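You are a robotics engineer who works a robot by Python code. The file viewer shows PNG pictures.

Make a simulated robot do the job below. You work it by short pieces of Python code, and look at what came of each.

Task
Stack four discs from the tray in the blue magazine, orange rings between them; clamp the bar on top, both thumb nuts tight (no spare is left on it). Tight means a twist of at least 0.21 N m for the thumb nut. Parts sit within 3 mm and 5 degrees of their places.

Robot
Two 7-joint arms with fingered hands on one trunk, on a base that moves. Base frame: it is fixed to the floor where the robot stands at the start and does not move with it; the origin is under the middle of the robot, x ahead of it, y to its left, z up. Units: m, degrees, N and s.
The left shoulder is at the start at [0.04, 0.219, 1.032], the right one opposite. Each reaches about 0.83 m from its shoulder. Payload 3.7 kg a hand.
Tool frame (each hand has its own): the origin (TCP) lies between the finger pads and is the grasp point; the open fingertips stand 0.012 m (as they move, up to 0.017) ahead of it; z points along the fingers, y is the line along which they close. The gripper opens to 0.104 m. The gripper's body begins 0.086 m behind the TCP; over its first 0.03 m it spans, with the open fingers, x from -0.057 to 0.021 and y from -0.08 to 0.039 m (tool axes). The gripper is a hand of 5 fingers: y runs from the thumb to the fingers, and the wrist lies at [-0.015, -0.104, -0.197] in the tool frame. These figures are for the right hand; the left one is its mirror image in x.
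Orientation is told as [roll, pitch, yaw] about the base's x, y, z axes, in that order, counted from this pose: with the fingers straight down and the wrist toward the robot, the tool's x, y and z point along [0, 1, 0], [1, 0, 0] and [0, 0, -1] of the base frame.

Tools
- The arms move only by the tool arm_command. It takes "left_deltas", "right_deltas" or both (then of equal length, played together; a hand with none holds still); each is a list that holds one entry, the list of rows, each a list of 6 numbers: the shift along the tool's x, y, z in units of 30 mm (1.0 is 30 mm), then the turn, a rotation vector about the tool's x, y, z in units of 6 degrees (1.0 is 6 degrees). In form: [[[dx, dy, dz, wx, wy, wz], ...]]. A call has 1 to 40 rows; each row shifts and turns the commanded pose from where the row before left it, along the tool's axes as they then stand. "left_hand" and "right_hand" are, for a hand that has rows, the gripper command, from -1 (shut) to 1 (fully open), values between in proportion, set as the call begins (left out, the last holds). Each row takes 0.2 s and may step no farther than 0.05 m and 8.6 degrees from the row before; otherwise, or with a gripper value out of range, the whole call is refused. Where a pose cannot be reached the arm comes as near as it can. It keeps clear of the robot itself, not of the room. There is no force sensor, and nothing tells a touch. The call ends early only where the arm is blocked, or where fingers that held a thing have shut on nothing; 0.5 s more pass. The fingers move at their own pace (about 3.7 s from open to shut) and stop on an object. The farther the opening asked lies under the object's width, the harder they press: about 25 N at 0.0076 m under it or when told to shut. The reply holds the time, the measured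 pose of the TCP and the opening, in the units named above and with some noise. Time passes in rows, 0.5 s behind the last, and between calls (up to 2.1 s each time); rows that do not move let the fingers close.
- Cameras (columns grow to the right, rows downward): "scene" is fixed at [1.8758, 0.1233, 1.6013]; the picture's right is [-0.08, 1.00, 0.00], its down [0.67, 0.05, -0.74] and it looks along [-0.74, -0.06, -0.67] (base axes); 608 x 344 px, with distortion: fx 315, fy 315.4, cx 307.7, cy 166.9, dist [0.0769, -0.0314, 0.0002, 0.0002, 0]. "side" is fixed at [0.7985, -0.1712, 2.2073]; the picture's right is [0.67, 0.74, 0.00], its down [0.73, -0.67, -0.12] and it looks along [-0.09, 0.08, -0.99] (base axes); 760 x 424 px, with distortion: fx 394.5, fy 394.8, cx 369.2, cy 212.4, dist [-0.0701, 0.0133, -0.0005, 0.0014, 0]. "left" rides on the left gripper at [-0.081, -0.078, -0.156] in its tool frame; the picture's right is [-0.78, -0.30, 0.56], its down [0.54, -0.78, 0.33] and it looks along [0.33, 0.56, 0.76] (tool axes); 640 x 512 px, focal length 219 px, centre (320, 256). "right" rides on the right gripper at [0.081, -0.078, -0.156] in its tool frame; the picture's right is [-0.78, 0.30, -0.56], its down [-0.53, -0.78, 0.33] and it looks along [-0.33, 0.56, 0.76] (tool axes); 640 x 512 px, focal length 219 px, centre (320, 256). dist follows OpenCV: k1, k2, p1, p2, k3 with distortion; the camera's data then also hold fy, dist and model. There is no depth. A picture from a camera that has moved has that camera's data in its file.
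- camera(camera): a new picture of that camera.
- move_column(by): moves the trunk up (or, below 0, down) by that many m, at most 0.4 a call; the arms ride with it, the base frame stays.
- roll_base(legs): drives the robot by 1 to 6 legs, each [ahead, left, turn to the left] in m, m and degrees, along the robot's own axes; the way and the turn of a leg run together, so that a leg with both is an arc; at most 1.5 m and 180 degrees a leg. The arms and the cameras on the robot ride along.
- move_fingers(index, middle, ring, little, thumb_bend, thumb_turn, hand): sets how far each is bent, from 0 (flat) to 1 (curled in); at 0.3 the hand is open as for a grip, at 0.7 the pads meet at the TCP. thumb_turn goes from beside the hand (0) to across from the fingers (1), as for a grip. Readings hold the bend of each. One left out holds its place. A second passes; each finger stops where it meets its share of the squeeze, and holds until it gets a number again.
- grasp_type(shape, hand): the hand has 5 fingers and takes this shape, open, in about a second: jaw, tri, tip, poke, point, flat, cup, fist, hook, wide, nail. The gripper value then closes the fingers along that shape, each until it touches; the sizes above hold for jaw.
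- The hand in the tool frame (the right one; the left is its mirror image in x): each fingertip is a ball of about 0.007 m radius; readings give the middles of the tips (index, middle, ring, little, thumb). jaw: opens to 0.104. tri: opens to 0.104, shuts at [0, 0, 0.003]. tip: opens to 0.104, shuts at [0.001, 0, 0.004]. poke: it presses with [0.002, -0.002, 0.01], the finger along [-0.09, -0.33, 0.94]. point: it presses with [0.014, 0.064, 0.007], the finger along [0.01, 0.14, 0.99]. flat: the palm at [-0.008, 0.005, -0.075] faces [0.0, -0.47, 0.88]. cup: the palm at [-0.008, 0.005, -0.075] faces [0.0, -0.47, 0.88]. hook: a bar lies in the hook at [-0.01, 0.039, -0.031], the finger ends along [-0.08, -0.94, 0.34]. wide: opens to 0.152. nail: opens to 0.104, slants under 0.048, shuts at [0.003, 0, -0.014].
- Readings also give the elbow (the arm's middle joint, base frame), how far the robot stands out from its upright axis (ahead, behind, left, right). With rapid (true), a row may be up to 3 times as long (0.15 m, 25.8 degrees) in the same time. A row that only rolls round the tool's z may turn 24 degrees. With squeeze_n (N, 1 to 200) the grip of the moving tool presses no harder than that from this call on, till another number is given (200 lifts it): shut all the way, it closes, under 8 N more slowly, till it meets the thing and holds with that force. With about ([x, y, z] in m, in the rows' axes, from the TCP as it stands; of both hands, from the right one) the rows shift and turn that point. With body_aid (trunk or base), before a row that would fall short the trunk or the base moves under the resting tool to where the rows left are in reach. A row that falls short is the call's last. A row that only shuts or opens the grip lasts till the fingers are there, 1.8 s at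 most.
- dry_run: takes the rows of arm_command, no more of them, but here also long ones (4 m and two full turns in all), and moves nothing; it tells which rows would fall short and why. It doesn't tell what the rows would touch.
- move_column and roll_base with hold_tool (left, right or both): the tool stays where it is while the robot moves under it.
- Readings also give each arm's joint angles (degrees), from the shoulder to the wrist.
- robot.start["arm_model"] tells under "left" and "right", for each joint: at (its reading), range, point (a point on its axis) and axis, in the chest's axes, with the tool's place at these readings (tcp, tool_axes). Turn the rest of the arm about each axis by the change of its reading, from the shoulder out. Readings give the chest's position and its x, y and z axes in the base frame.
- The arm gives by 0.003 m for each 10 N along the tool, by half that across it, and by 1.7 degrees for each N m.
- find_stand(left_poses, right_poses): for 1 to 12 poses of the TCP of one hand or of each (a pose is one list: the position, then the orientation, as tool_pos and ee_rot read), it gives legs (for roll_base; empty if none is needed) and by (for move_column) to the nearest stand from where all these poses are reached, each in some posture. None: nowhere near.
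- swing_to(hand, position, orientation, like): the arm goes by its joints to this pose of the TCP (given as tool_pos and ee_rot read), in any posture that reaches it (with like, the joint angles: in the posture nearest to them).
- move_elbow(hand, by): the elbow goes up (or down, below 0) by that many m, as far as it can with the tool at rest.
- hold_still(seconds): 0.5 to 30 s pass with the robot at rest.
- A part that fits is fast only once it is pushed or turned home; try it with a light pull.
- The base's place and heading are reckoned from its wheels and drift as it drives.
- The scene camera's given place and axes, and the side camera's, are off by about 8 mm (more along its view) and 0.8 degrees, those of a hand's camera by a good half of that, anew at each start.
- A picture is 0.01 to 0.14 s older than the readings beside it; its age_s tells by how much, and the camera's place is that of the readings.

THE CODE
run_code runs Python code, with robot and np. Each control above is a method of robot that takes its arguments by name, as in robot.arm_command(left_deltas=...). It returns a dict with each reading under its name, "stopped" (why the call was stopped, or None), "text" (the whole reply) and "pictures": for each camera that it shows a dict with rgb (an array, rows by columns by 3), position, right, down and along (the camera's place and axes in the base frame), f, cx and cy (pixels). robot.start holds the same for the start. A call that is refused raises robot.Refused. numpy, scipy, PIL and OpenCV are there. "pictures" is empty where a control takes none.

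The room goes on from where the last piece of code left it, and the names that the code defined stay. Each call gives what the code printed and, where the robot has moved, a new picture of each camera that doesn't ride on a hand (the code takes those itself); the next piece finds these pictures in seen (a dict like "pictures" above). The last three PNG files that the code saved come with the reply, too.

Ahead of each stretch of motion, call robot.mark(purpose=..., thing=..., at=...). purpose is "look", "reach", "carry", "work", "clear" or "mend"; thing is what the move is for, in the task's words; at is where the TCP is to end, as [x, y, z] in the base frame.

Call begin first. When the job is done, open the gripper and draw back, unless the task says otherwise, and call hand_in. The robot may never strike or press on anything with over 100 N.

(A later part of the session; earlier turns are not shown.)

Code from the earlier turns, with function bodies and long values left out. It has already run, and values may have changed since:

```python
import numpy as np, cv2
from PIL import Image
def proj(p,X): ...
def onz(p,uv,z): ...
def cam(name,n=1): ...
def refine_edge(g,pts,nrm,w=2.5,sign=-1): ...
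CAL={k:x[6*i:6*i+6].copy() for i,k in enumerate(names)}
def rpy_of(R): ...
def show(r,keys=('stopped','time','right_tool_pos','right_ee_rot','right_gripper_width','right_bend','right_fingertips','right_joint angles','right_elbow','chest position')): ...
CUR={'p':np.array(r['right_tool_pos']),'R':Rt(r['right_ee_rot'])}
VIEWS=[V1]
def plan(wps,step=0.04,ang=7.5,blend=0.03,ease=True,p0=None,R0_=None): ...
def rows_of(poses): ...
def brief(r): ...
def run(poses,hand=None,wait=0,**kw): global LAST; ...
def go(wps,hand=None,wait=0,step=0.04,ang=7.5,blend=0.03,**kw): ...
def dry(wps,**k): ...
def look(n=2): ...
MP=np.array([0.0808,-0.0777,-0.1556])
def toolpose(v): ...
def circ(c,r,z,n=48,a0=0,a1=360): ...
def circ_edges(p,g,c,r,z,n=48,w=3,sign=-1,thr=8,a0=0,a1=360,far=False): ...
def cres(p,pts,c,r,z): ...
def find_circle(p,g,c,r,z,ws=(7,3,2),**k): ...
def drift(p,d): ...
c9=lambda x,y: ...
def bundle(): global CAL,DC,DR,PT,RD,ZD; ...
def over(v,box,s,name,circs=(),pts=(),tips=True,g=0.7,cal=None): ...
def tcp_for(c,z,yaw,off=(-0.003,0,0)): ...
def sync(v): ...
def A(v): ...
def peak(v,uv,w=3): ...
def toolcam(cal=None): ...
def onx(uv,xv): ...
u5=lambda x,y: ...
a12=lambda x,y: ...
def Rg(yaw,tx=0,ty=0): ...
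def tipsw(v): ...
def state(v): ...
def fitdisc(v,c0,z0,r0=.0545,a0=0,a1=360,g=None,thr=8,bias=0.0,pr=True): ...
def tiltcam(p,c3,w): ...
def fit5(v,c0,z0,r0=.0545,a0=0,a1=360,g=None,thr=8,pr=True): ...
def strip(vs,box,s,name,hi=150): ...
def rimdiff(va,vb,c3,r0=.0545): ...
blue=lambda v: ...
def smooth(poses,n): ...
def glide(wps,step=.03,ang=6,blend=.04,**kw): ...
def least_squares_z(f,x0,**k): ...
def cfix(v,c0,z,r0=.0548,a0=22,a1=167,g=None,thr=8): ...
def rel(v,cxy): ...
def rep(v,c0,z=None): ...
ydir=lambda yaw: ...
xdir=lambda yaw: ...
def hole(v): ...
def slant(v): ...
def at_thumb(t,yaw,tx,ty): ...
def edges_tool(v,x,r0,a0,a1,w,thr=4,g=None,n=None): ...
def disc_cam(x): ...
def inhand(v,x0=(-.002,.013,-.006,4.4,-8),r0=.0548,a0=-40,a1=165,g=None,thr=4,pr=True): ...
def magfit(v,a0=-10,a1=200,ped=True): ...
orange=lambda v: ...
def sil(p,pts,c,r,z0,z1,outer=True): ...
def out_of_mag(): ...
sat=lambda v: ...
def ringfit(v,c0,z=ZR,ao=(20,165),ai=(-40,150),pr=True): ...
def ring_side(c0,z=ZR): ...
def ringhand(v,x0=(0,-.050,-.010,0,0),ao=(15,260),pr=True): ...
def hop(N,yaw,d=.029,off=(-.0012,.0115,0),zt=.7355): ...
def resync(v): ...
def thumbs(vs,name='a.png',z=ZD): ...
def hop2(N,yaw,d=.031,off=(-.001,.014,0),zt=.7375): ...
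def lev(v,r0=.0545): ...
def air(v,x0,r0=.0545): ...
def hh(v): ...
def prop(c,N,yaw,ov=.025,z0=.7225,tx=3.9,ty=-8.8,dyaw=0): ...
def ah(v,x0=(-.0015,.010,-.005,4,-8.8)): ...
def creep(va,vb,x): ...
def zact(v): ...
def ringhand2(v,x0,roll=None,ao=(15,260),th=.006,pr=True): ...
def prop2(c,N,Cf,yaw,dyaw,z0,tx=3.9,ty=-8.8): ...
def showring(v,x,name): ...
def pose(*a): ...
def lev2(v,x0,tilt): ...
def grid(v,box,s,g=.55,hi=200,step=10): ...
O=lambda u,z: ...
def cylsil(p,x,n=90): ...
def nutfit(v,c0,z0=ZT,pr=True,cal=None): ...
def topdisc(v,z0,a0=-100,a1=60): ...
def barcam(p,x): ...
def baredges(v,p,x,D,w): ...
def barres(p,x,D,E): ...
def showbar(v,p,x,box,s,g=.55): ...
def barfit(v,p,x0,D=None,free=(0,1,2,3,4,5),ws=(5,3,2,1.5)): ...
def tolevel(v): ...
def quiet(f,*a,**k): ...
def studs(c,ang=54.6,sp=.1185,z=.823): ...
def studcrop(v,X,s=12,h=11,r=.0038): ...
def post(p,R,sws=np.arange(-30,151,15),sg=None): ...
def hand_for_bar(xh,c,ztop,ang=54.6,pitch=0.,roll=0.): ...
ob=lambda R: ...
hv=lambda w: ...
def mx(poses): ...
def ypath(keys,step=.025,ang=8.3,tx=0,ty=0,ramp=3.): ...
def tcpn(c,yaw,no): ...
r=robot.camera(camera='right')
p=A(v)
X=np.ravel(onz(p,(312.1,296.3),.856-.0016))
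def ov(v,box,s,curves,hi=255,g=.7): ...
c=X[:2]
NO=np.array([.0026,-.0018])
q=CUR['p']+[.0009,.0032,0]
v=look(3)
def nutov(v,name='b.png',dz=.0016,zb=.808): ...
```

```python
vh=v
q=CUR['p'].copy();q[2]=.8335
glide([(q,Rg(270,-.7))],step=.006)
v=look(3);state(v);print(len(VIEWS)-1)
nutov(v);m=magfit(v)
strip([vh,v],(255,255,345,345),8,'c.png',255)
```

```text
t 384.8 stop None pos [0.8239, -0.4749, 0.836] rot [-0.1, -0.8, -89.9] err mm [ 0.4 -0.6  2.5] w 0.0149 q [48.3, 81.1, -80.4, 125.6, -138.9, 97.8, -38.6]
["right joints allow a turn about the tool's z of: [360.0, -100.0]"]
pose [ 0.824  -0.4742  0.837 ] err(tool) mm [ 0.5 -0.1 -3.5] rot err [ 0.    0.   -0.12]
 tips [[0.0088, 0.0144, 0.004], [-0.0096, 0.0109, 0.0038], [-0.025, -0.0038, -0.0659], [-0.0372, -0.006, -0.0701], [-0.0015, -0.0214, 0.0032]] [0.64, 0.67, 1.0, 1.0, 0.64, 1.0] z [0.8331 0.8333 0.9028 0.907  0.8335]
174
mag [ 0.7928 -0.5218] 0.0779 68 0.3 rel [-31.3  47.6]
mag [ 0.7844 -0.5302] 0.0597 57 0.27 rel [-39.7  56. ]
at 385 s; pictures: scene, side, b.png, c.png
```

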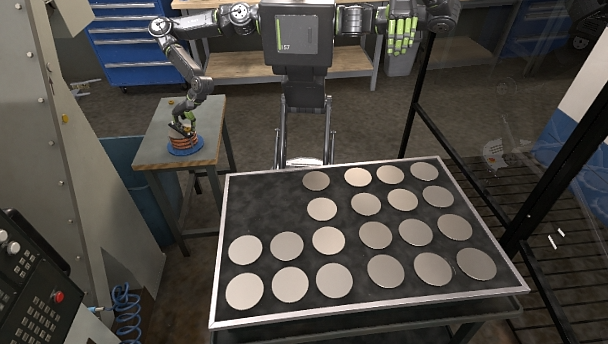

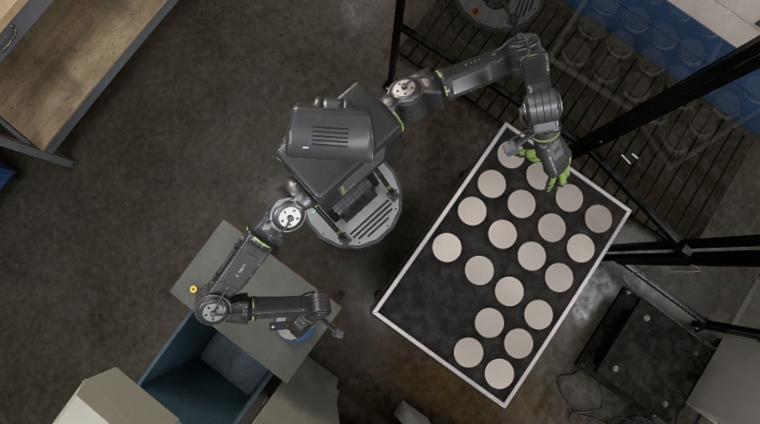

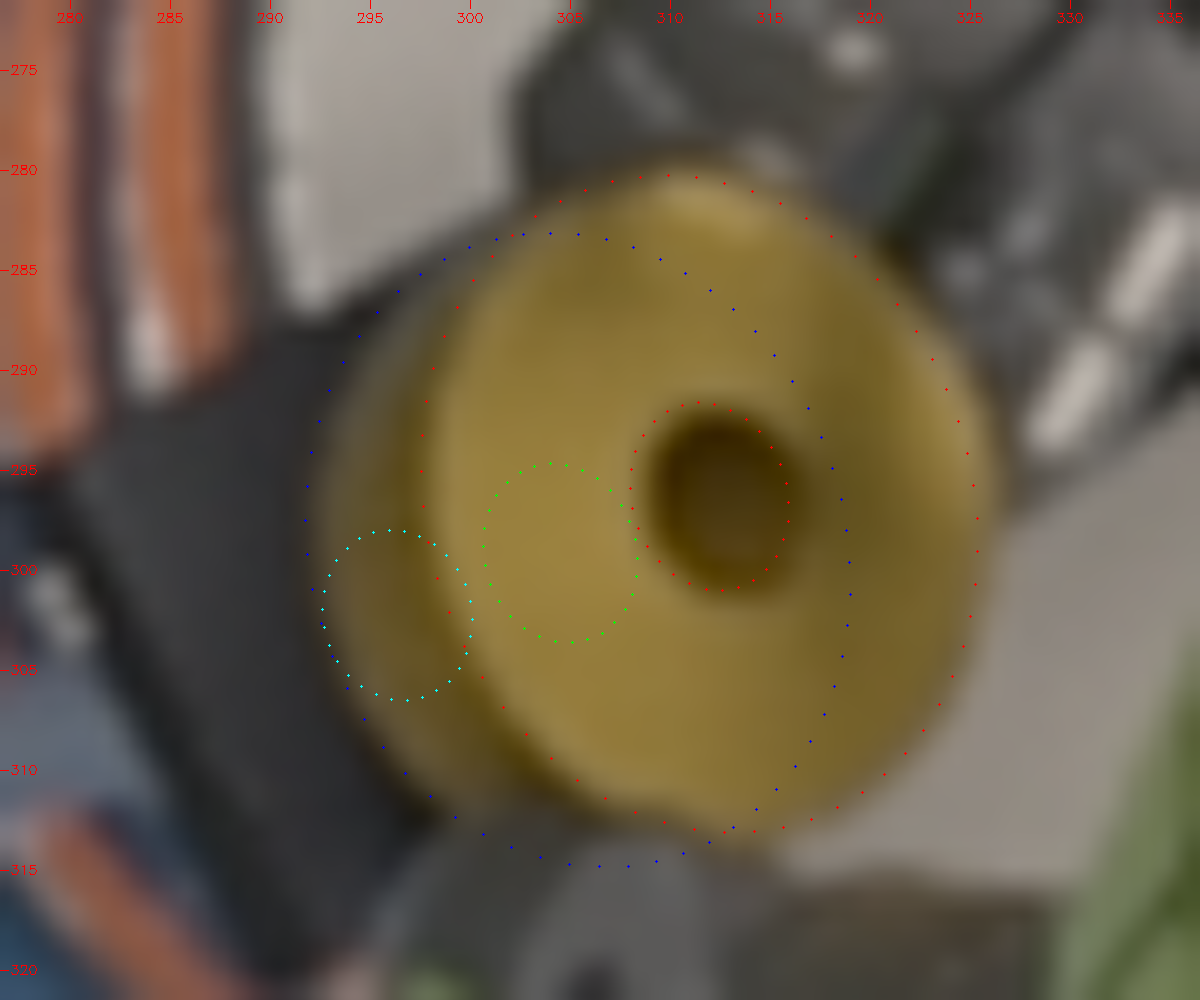

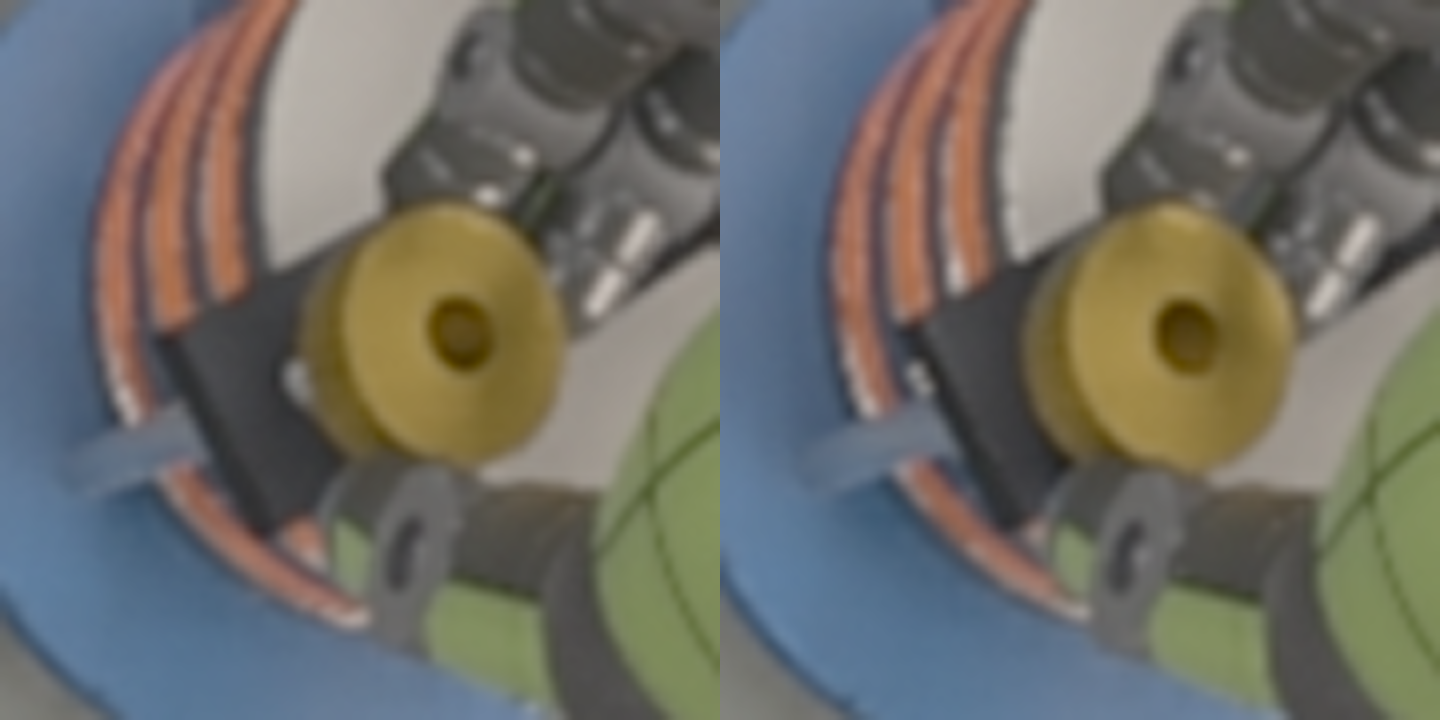

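```python
vc=v
robot.mark(purpose="work",thing="thumb nut",at=[0.825,-0.475,0.82])
NO=np.array([.0023,-.0027])
cB=CUR['p'][:2]+NO[0]*xdir(270)[:2]+NO[1]*ydir(270)[:2];print(cB)
def turnposes(c0,c1,y0,y1,z0,z1,no,ang=8.3,tx=-.7,ramp=2.):
    for n in range(1,200):
        w=np.minimum(1,np.minimum(np.arange(n)+.8,n-np.arange(n)-.2)/ramp)
        if w.sum()*ang>=abs(y1-y0):break
    o=[]
    for t in np.cumsum(w)/w.sum():
        y=y0+t*(y1-y0);o.append((np.r_[tcpn(c0+t*(c1-c0),y,no),z0+t*(z1-z0)],Rg(y,tx)))
    return o
c1=cB+[.0004,-.0010]
run(turnposes(cB,c1,270,210,.8335,.834,NO))
v=look(3);state(v);print(len(VIEWS)-1)
nutov(v);m=magfit(v)
strip([vc,v],(255,255,345,345),8,'c.png',255)
```

```text
[ 0.8258 -0.4716]
t 386.9 stop None pos [0.824, -0.4724, 0.835] rot [0.2, -0.9, -149.8] err mm [ 1.3 -0.4  1. ] w 0.0142 q [50.6, 70.5, -72.0, 103.1, -105.5, 111.9, 2.7]
["right joints allow a turn about the tool's z of: [320.0, -160.0]"]
pose [ 0.8235 -0.4728  0.836 ] err(tool) mm [ 1.2 -0.2 -2. ] rot err [-0.16  0.12 -0.21]
 tips [[0.0107, 0.0134, 0.0045], [-0.0096, 0.0109, 0.0038], [-0.025, -0.0038, -0.0659], [-0.0372, -0.006, -0.0701], [0.0014, -0.0209, 0.0041]] [0.64, 0.68, 1.0, 1.0, 0.61, 1.0] z [0.8317 0.8324 0.9018 0.9059 0.8316]
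175
mag [ 0.7912 -0.5238] 0.0783 61 0.27 rel [27.8 53.6]
mag [ 0.7923 -0.5227] 0.0491 35 0.38 rel [27.4 52.1]
at 387 s; pictures: scene, side, b.png, c.png
```

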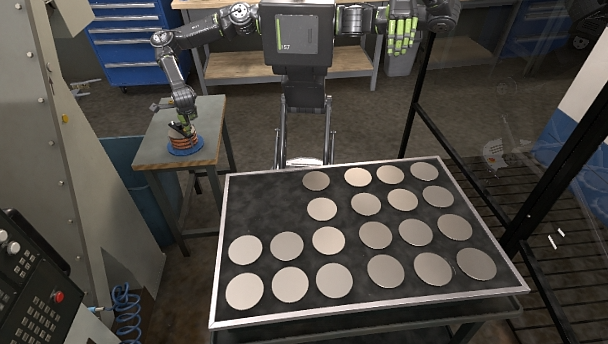

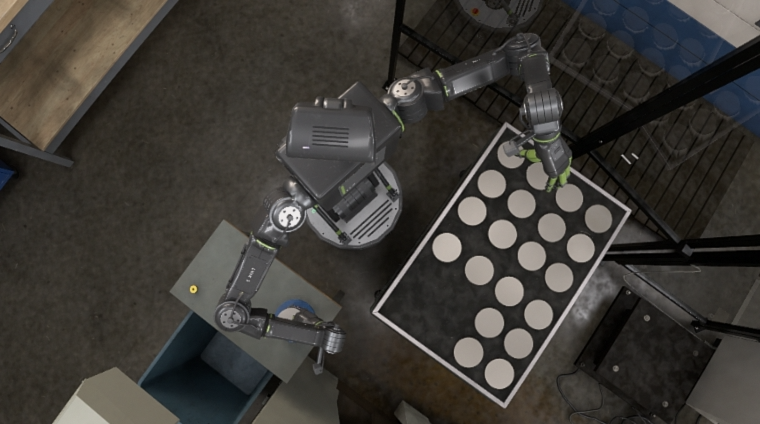

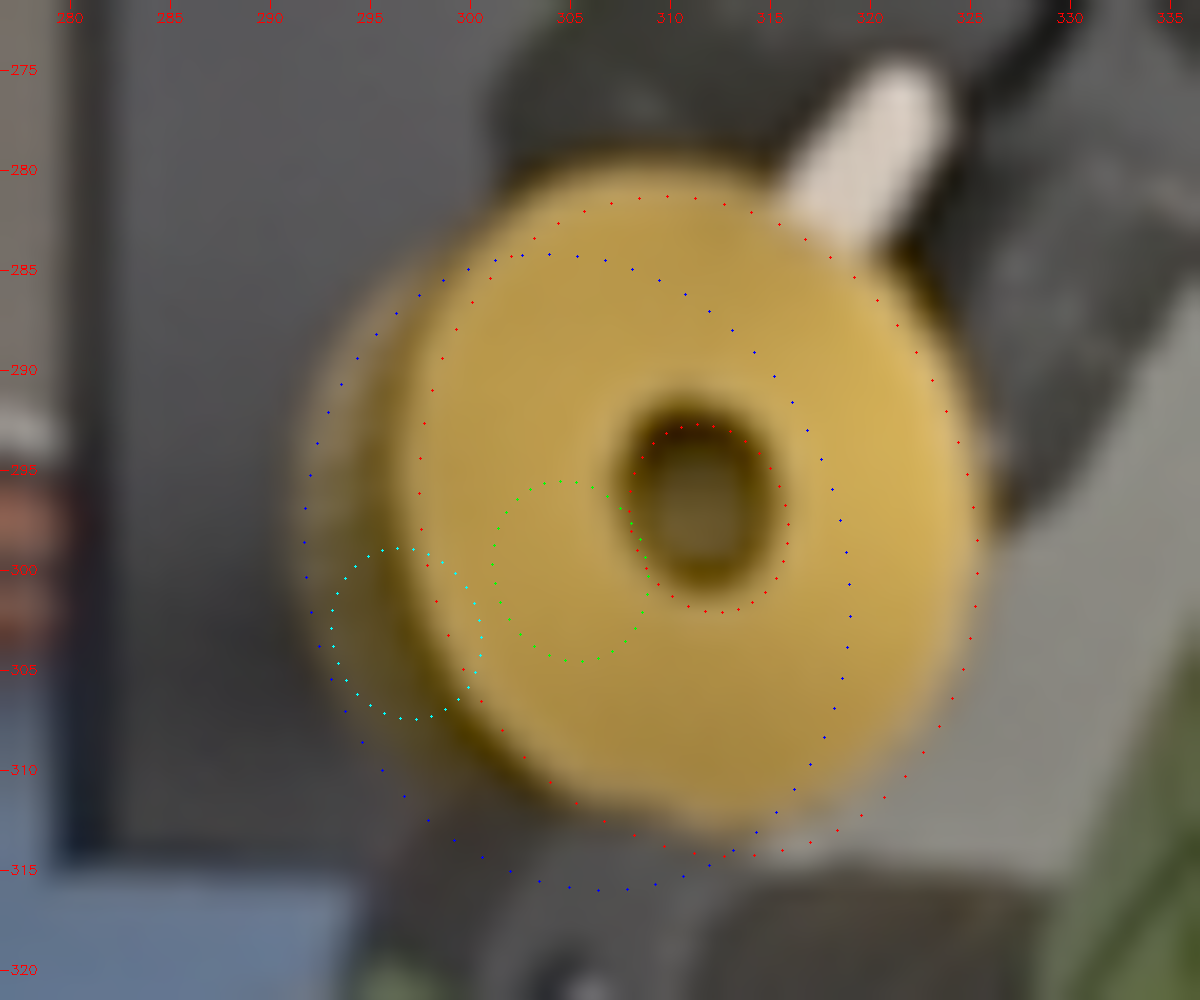

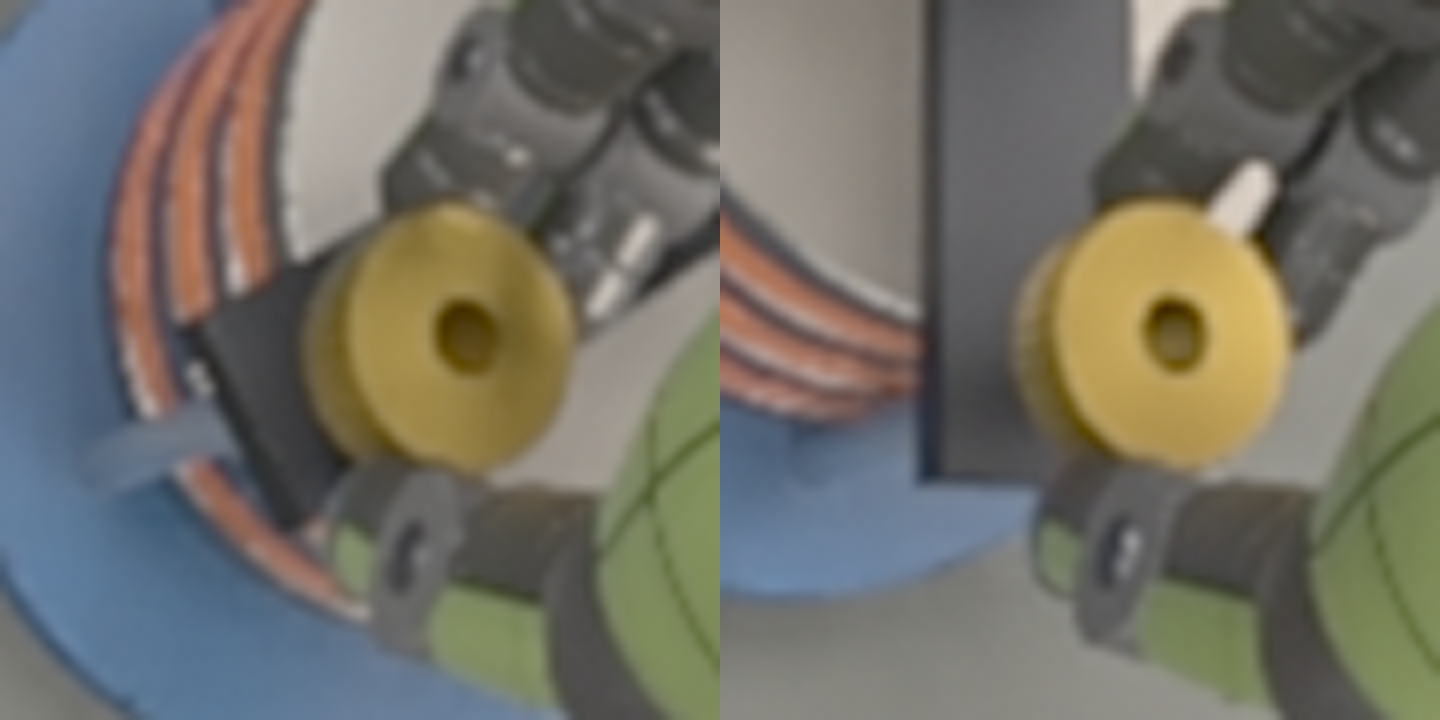

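```python
def W(i,u,z): return np.ravel(onz(A(VIEWS[i]),u,z))
def holec(v,u0=(312,296.5)):
    g=v['rgb'][...,:2].mean(2);u=np.array(u0,float)
    for it in range(3):
        a=np.linspace(0,2*np.pi,40,endpoint=False);nr=np.c_[np.cos(a),np.sin(a)]
        pts,sc=refine_edge(g,u+4.4*nr,nr,2,1);u=np.array(cv2.fitEllipse(pts.astype(np.float32))[0])
    return u
print([holec(VIEWS[i]) for i in(169,170,171,172,173,174,175)])
Image.fromarray(np.hstack([grid(VIEWS[172],(262,290,297,330),14,hi=180,step=5),grid(VIEWS[174],(272,285,307,325),14,hi=180,step=5),grid(VIEWS[175],(272,285,307,325),14,hi=180,step=5)])).save('b.png')
```

```text
[array([313.6017, 295.2932]), array([312.263 , 296.4859]), array([311.9468, 296.1141]), array([312.0893, 296.2133]), array([312.0956, 296.2217]), array([312.8051, 296.7027]), array([311.4395, 296.3951])]
at 387 s; pictures: b.png
```

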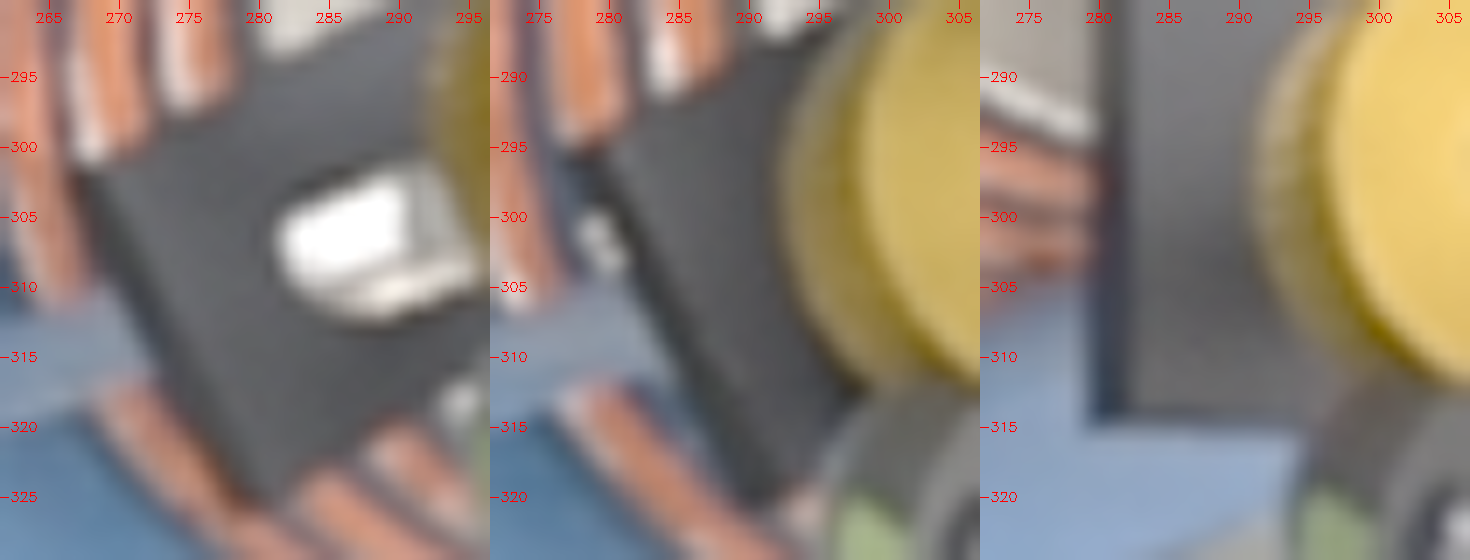

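```python
k172=W(172,(268.6,301.1),.808);s172=W(172,(285.1,307.7),.808);d=s172-k172;print(d,d[:2]@ydir(54.6)[:2],d[:2]@xdir(54.6)[:2])
for i,k in((174,(279.2,295.0)),(175,(282.0,314.0))):
    s=W(i,k,.808)+d
    for zt in(.833,.834,.835,.836):
        print(i,'stud',s[:2],'zt',zt,'nut-stud mm',((W(i,holec(VIEWS[i]),zt)-s)[:2]*1e3).round(1))
```

```text
[-0.0183 -0.0022  0.    ] -0.012377113808920313 0.013635779632611686
174 stud [ 0.8267 -0.4724] zt 0.833 nut-stud mm [-2.1 -1.2]
174 stud [ 0.8267 -0.4724] zt 0.834 nut-stud mm [-1.6 -0.7]
174 stud [ 0.8267 -0.4724] zt 0.835 nut-stud mm [-1.1 -0.2]
174 stud [ 0.8267 -0.4724] zt 0.836 nut-stud mm [-0.6  0.3]
175 stud [ 0.8271 -0.4761] zt 0.833 nut-stud mm [-1.1  1.9]
175 stud [ 0.8271 -0.4761] zt 0.834 nut-stud mm [-0.4  1.8]
175 stud [ 0.8271 -0.4761] zt 0.835 nut-stud mm [0.3 1.6]
175 stud [ 0.8271 -0.4761] zt 0.836 nut-stud mm [1.  1.4]
at 387 s; pictures: none, as the robot has not moved
```

```python
vp=v
c2=c1+[-.0008,-.0019]
ps=turnposes(c2,c2,210,150,.834,.833,NO)
ps=[(p_+np.r_[(c1-c2)*max(0,1-(i+1)/4),0],R_) for i,(p_,R_) in enumerate(ps)]
run(ps)
v=look(3);state(v);print(len(VIEWS)-1)
m=magfit(v);print(holec(v),W(-1,holec(v),toolpose(v)[0][2]-.001))
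strip([vp,v],(255,255,345,345),8,'c.png',255)
```

```text
t 389.0 stop None pos [0.8257, -0.4725, 0.8324] rot [-0.4, -0.8, 150.2] err mm [ 1.5 -1.3 -0.6] w 0.0149 q [45.2, 73.2, -63.4, 85.4, -76.6, 101.6, 39.2]
["right joints allow a turn about the tool's z of: [270.0, -220.0]"]
pose [ 0.8237 -0.4724  0.8341] err(tool) mm [ 1.3 -0.2 -1.1] rot err [-0.06 -0.54 -0.22]
 tips [[0.0096, 0.0146, 0.0053], [-0.0092, 0.0123, 0.0042], [-0.025, -0.0038, -0.0659], [-0.0372, -0.006, -0.0701], [-0.0003, -0.0212, 0.0033]] [0.63, 0.66, 1.0, 1.0, 0.6, 1.0] z [0.8289 0.8302 0.9002 0.9045 0.8305]
176
mag [ 0.79   -0.5228] 0.0791 51 0.15 rel [60.5  4.2]
mag [ 0.7714 -0.5013] 0.077 41 0.34 rel [51.1 31. ]
[311.7282 295.2642] [ 0.8232 -0.4761  0.8331]
at 389 s; pictures: scene, side, c.png
```

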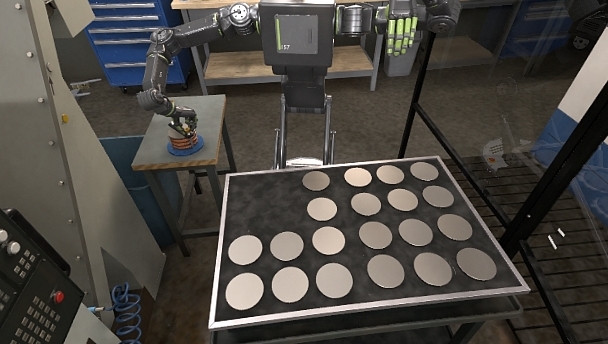

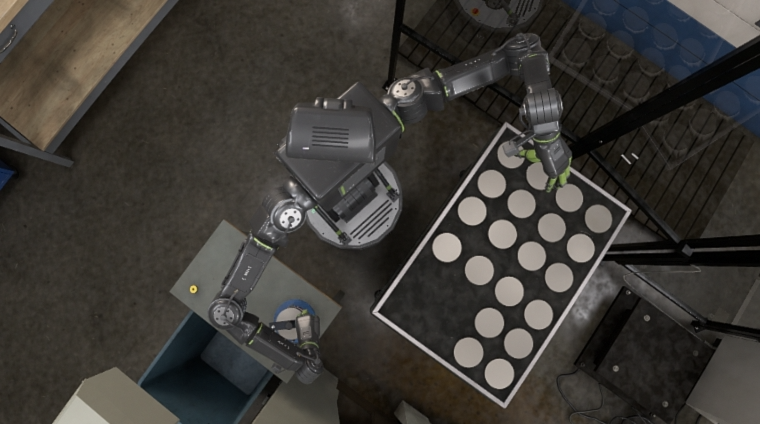

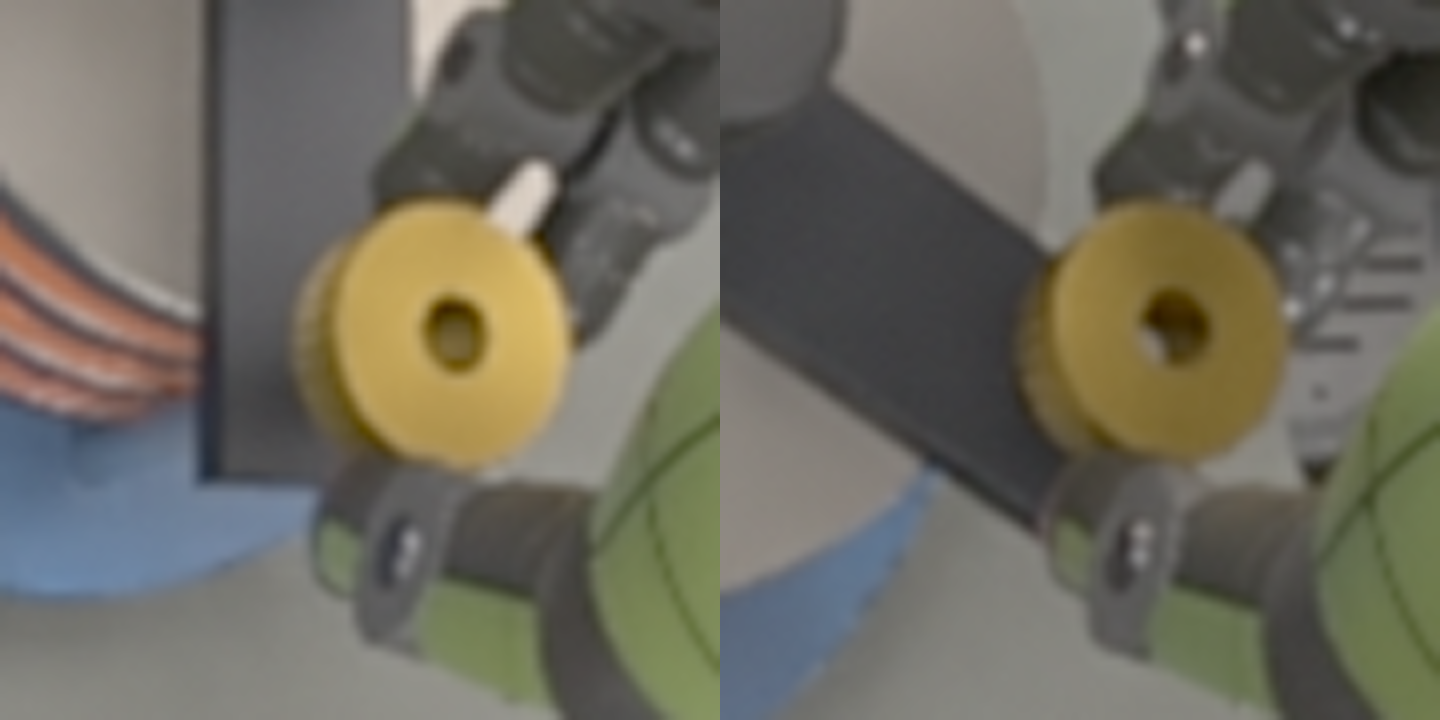

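```python
vp=v
def stroke(c,y1,z1,no,**k):
    y0=YAW[0];ps=turnposes(c,c,y0,y1,CUR['p'][2],z1,no,**k);d0=CUR['p'][:2]-tcpn(c,y0,no)
    return [(p_+np.r_[d0*max(0,1-(i+1)/min(6,len(ps))),0],R_) for i,(p_,R_) in enumerate(ps)]
YAW=[150]
NO=np.array([.0025,-.002]);c3=np.array([.8250,-.4757])
ps=stroke(c3,50,.8295,NO);t=robot.dry_run(right_deltas=[rows_of(ps)])['text'];print(t);assert t.startswith('every')
run(ps);YAW[0]=50
v=look(3);state(v);print(len(VIEWS)-1)
m=magfit(v);print(holec(v),W(-1,holec(v),toolpose(v)[0][2]-.001))
strip([vp,v],(255,255,345,345),8,'c.png',255)
```

```text
every row is in reach
right fingertips at the last pose, as now bent (base frame): [[0.83, -0.459, 0.823], [0.843, -0.474, 0.824], [0.844, -0.497, 0.894], [0.852, -0.506, 0.898], [0.815, -0.493, 0.825]]
t 392.3 stop None pos [0.8305, -0.4769, 0.8286] rot [0.3, -0.9, 50.0] err mm [ 2.3 -1.1 -0.9] w 0.0154 q [26.7, 99.2, -68.8, 101.4, -33.0, 32.5, 88.8]
["right joints allow a turn about the tool's z of: [190.0, -320.0]"]
pose [ 0.8283 -0.476   0.8304] err(tool) mm [-0.3 -0.1 -1. ] rot err [-0.26  0.27 -0.06]
 tips [[0.0096, 0.0146, 0.0053], [-0.0092, 0.0123, 0.0042], [-0.025, -0.0038, -0.0659], [-0.0372, -0.006, -0.0701], [0.0002, -0.0206, 0.0031]] [0.62, 0.67, 1.0, 1.0, 0.61, 1.0] z [0.8254 0.8264 0.8962 0.9003 0.827 ]
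177
mag [ 0.791  -0.5235] 0.0785 70 0.13 rel [ -1.9 -60.4]
Traceback (most recent call last):
  File "code189", line 10, in <module>
    m=magfit(v);print(holec(v),W(-1,holec(v),toolpose(v)[0][2]-.001))
  File "code66", line 8, in magfit
    for f in out: print('mag',f[0],round(f[1],4),len(f[2]),round(f[3],2),'rel',(rel(v,f[0])*1e3).round(1))
                              ~^^^
TypeError: 'NoneType' object is not subscriptable
at 392 s; pictures: scene, side
```

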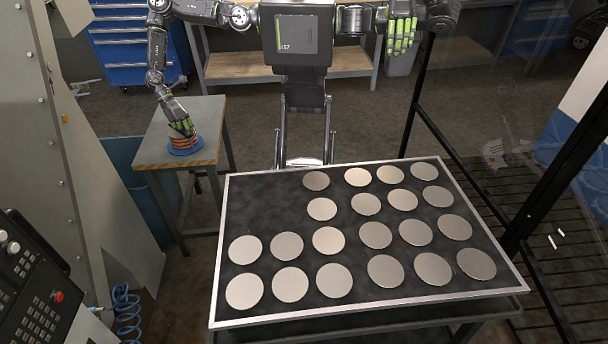

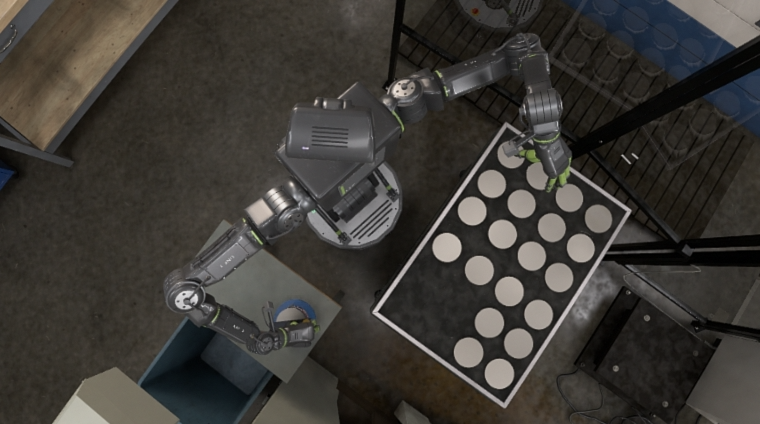

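```python
print(holec(v),W(-1,holec(v),toolpose(v)[0][2]-.001))
strip([vp,v],(255,255,345,345),8,'c.png',255)
```

```text
[312.7644 295.2121] [ 0.8258 -0.475   0.8294]
at 392 s; pictures: c.png
```

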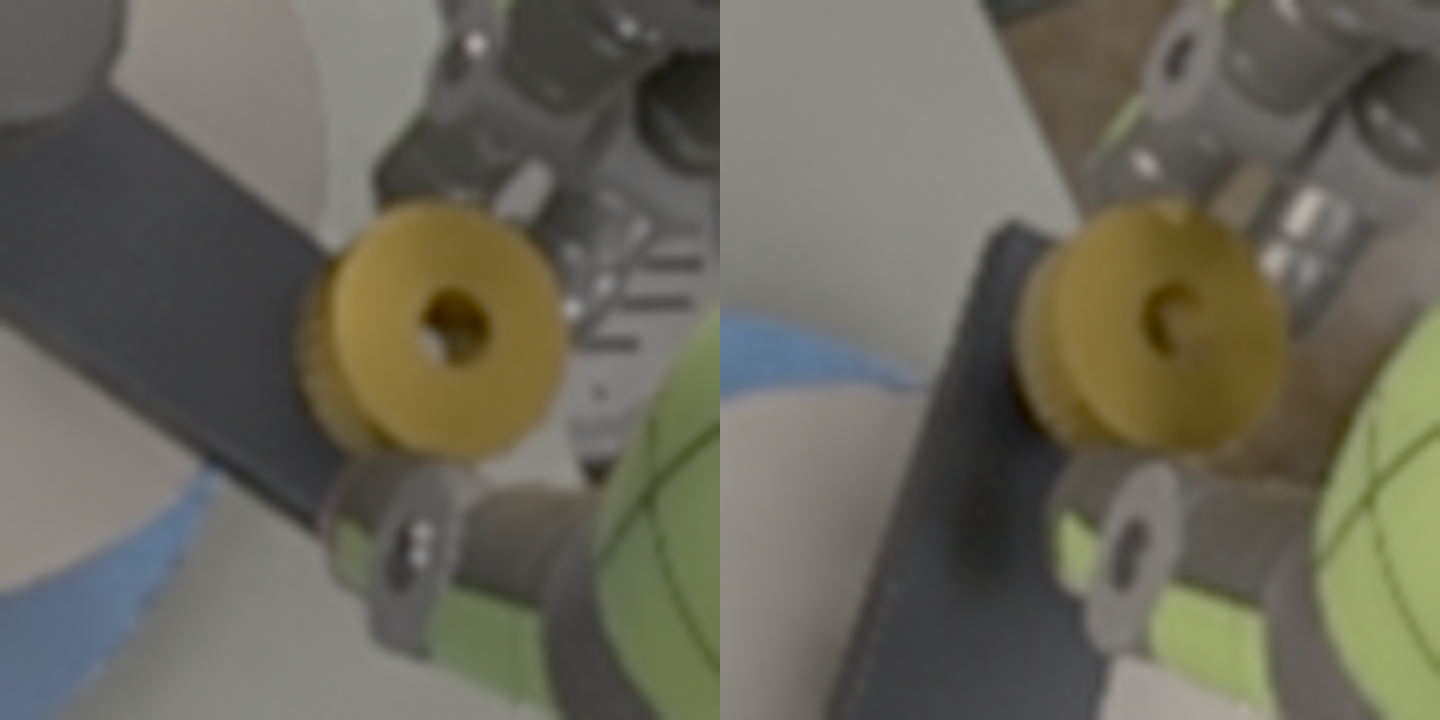

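```python
vp=v
q=CUR['p'].copy();q[2]=.8245
glide([(q,CUR['R'])],step=.006)
v=look(3);state(v);print(len(VIEWS)-1)
print(holec(v))
strip([vp,v],(255,255,345,345),8,'c.png',200)
```

```text
t 393.6 stop None pos [0.8295, -0.4767, 0.8244] rot [0.3, -0.9, 50.1] err mm [ 1.3 -0.9 -0.1] w 0.0146 q [26.6, 98.5, -69.0, 100.9, -33.0, 32.2, 88.3]
["right joints allow a turn about the tool's z of: [190.0, -270.0]"]
pose [ 0.8302 -0.4767  0.8253] err(tool) mm [-2.2  0.6 -0.8] rot err [-0.27  0.22 -0.11]
 tips [[0.0096, 0.0146, 0.0053], [-0.008, 0.0118, 0.0044], [-0.025, -0.0038, -0.0659], [-0.0372, -0.006, -0.0701], [-0.0002, -0.02, 0.004]] [0.63, 0.66, 1.0, 1.0, 0.62, 1.0] z [0.8203 0.8211 0.8911 0.8952 0.821 ]
178
[312.7773 295.4521]
at 394 s; pictures: scene, side, c.png
```

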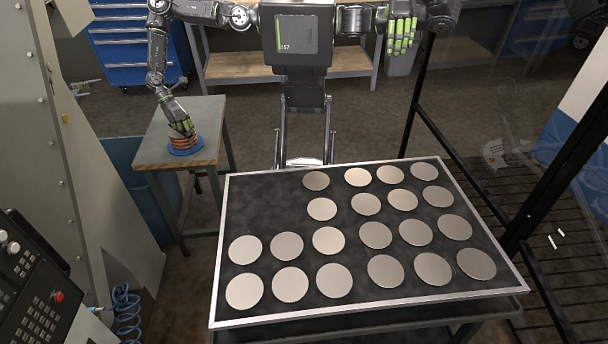

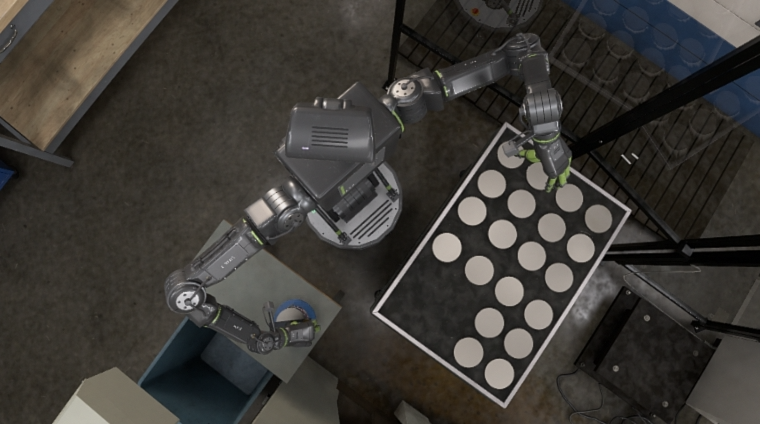

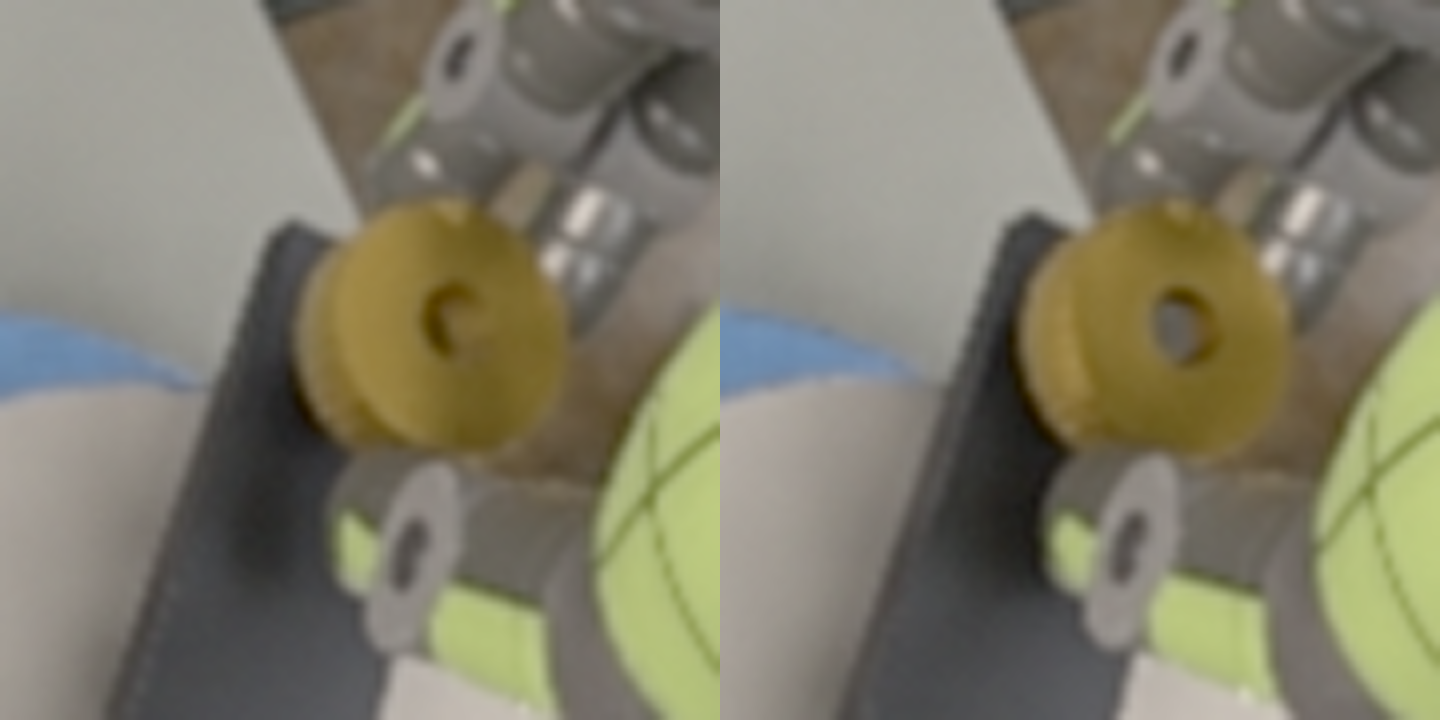

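```python
vp=v
q=CUR['p'].copy();q[2]=.8195;q[:2]+=[.0008,-.0004]
glide([(q,CUR['R'])],step=.006)
v=look(3);state(v);print(len(VIEWS)-1)
print(holec(v))
strip([vp,v],(255,255,345,345),8,'c.png',200)
```

```text
t 394.7 stop None pos [0.8303, -0.4761, 0.8237] rot [0.3, -1.0, 50.1] err mm [1.3 0.1 4.2] w 0.0149 q [26.5, 98.0, -69.1, 100.4, -32.8, 32.4, 88.0]
["right joints allow a turn about the tool's z of: [190.0, -270.0]"]
pose [ 0.8295 -0.4767  0.8235] err(tool) mm [-0.7  0.  -4. ] rot err [-0.23  0.19 -0.31]
 tips [[0.0095, 0.015, 0.0046], [-0.0084, 0.0114, 0.0034], [-0.025, -0.0038, -0.0659], [-0.0372, -0.006, -0.0701], [-0.0002, -0.02, 0.004]] [0.63, 0.67, 1.0, 1.0, 0.62, 1.0] z [0.8192 0.8203 0.8893 0.8934 0.8192]
179
[313.2411 295.4328]
at 395 s; pictures: scene, side, c.png
```

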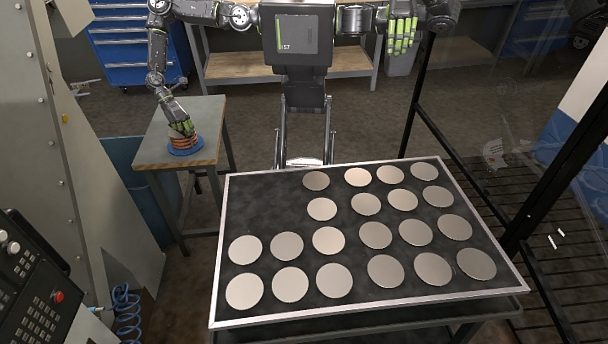

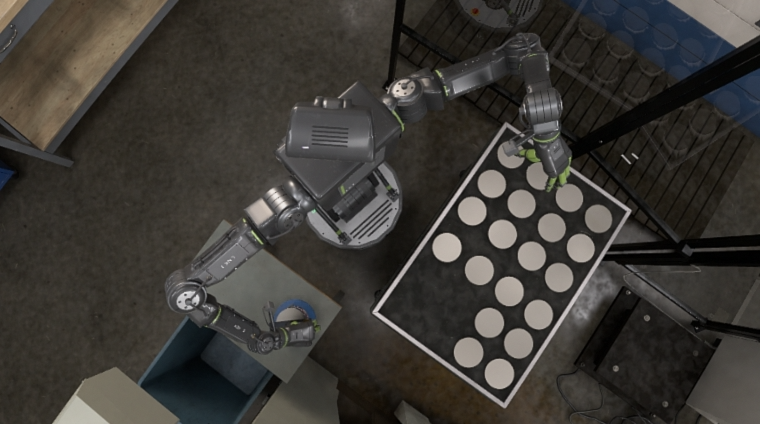

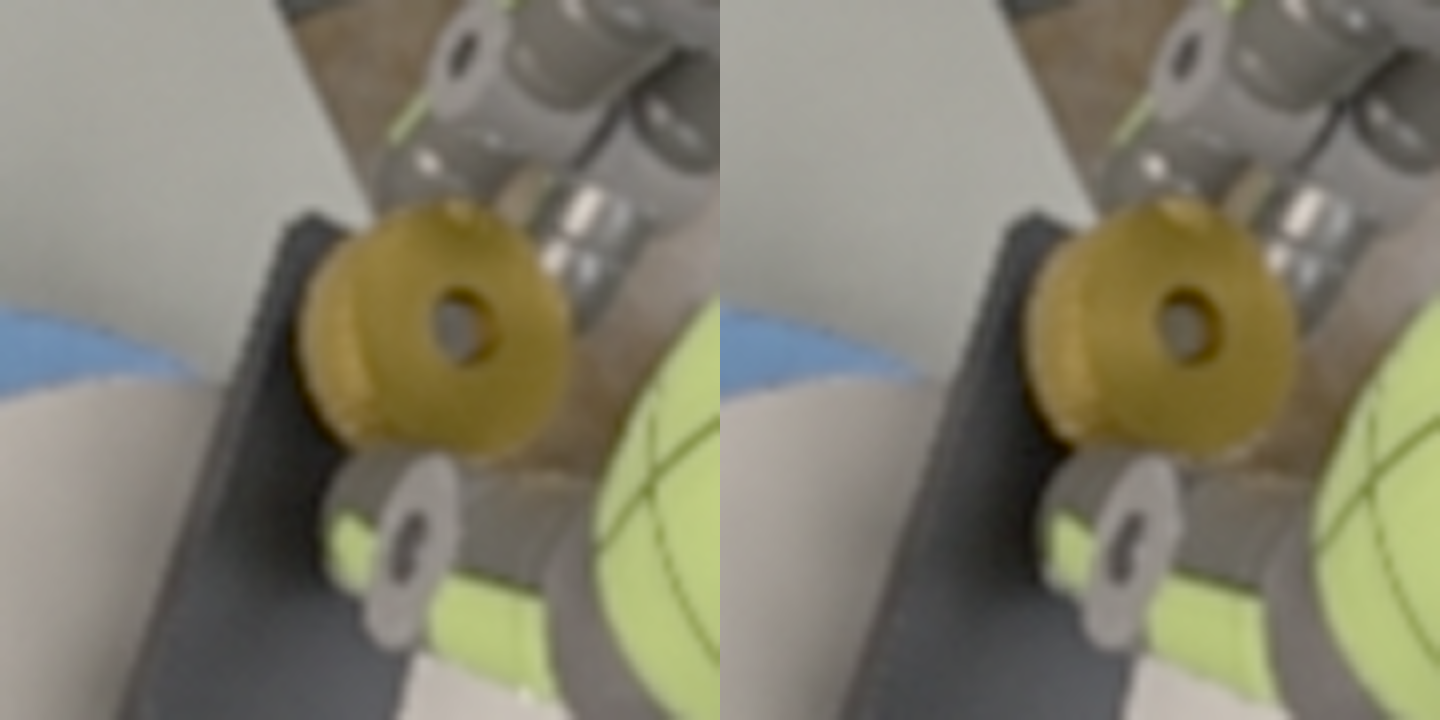

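```python
def ontool(v,u,x):
    p=A(v);P,R=toolpose(v);a=R.T@(np.ravel(onz(p,u,P[2]))-P);b=R.T@(np.ravel(onz(p,u,P[2]+.05))-P);t=(x-a[0])/(b[0]-a[0]);return a+t*(b-a)
w=VIEWS[169]
print('DIP',ontool(w,(317.5,252.5),.0165),'thumb IP',ontool(w,(305.5,330),.008))
w=VIEWS[172]
print('DIP',ontool(w,(312.5,262),.0165),'PIP',ontool(w,(332,244),.018),'thumb IP',ontool(w,(305.3,324.5),.008))
Image.fromarray(grid(VIEWS[169],(280,205,400,375),6,hi=200)).save('b.png')
vs_=cam('scene',4);Image.fromarray(grid(vs_,(160,100,210,160),16,hi=200)).save('a.png')
```

```text
DIP [ 0.0165  0.0325 -0.0082] thumb IP [ 0.008  -0.0353 -0.0173]
DIP [ 0.0165  0.023  -0.0053] PIP [ 0.018   0.0291 -0.0327] thumb IP [ 0.008  -0.031  -0.0142]
at 395 s; pictures: b.png, a.png
```

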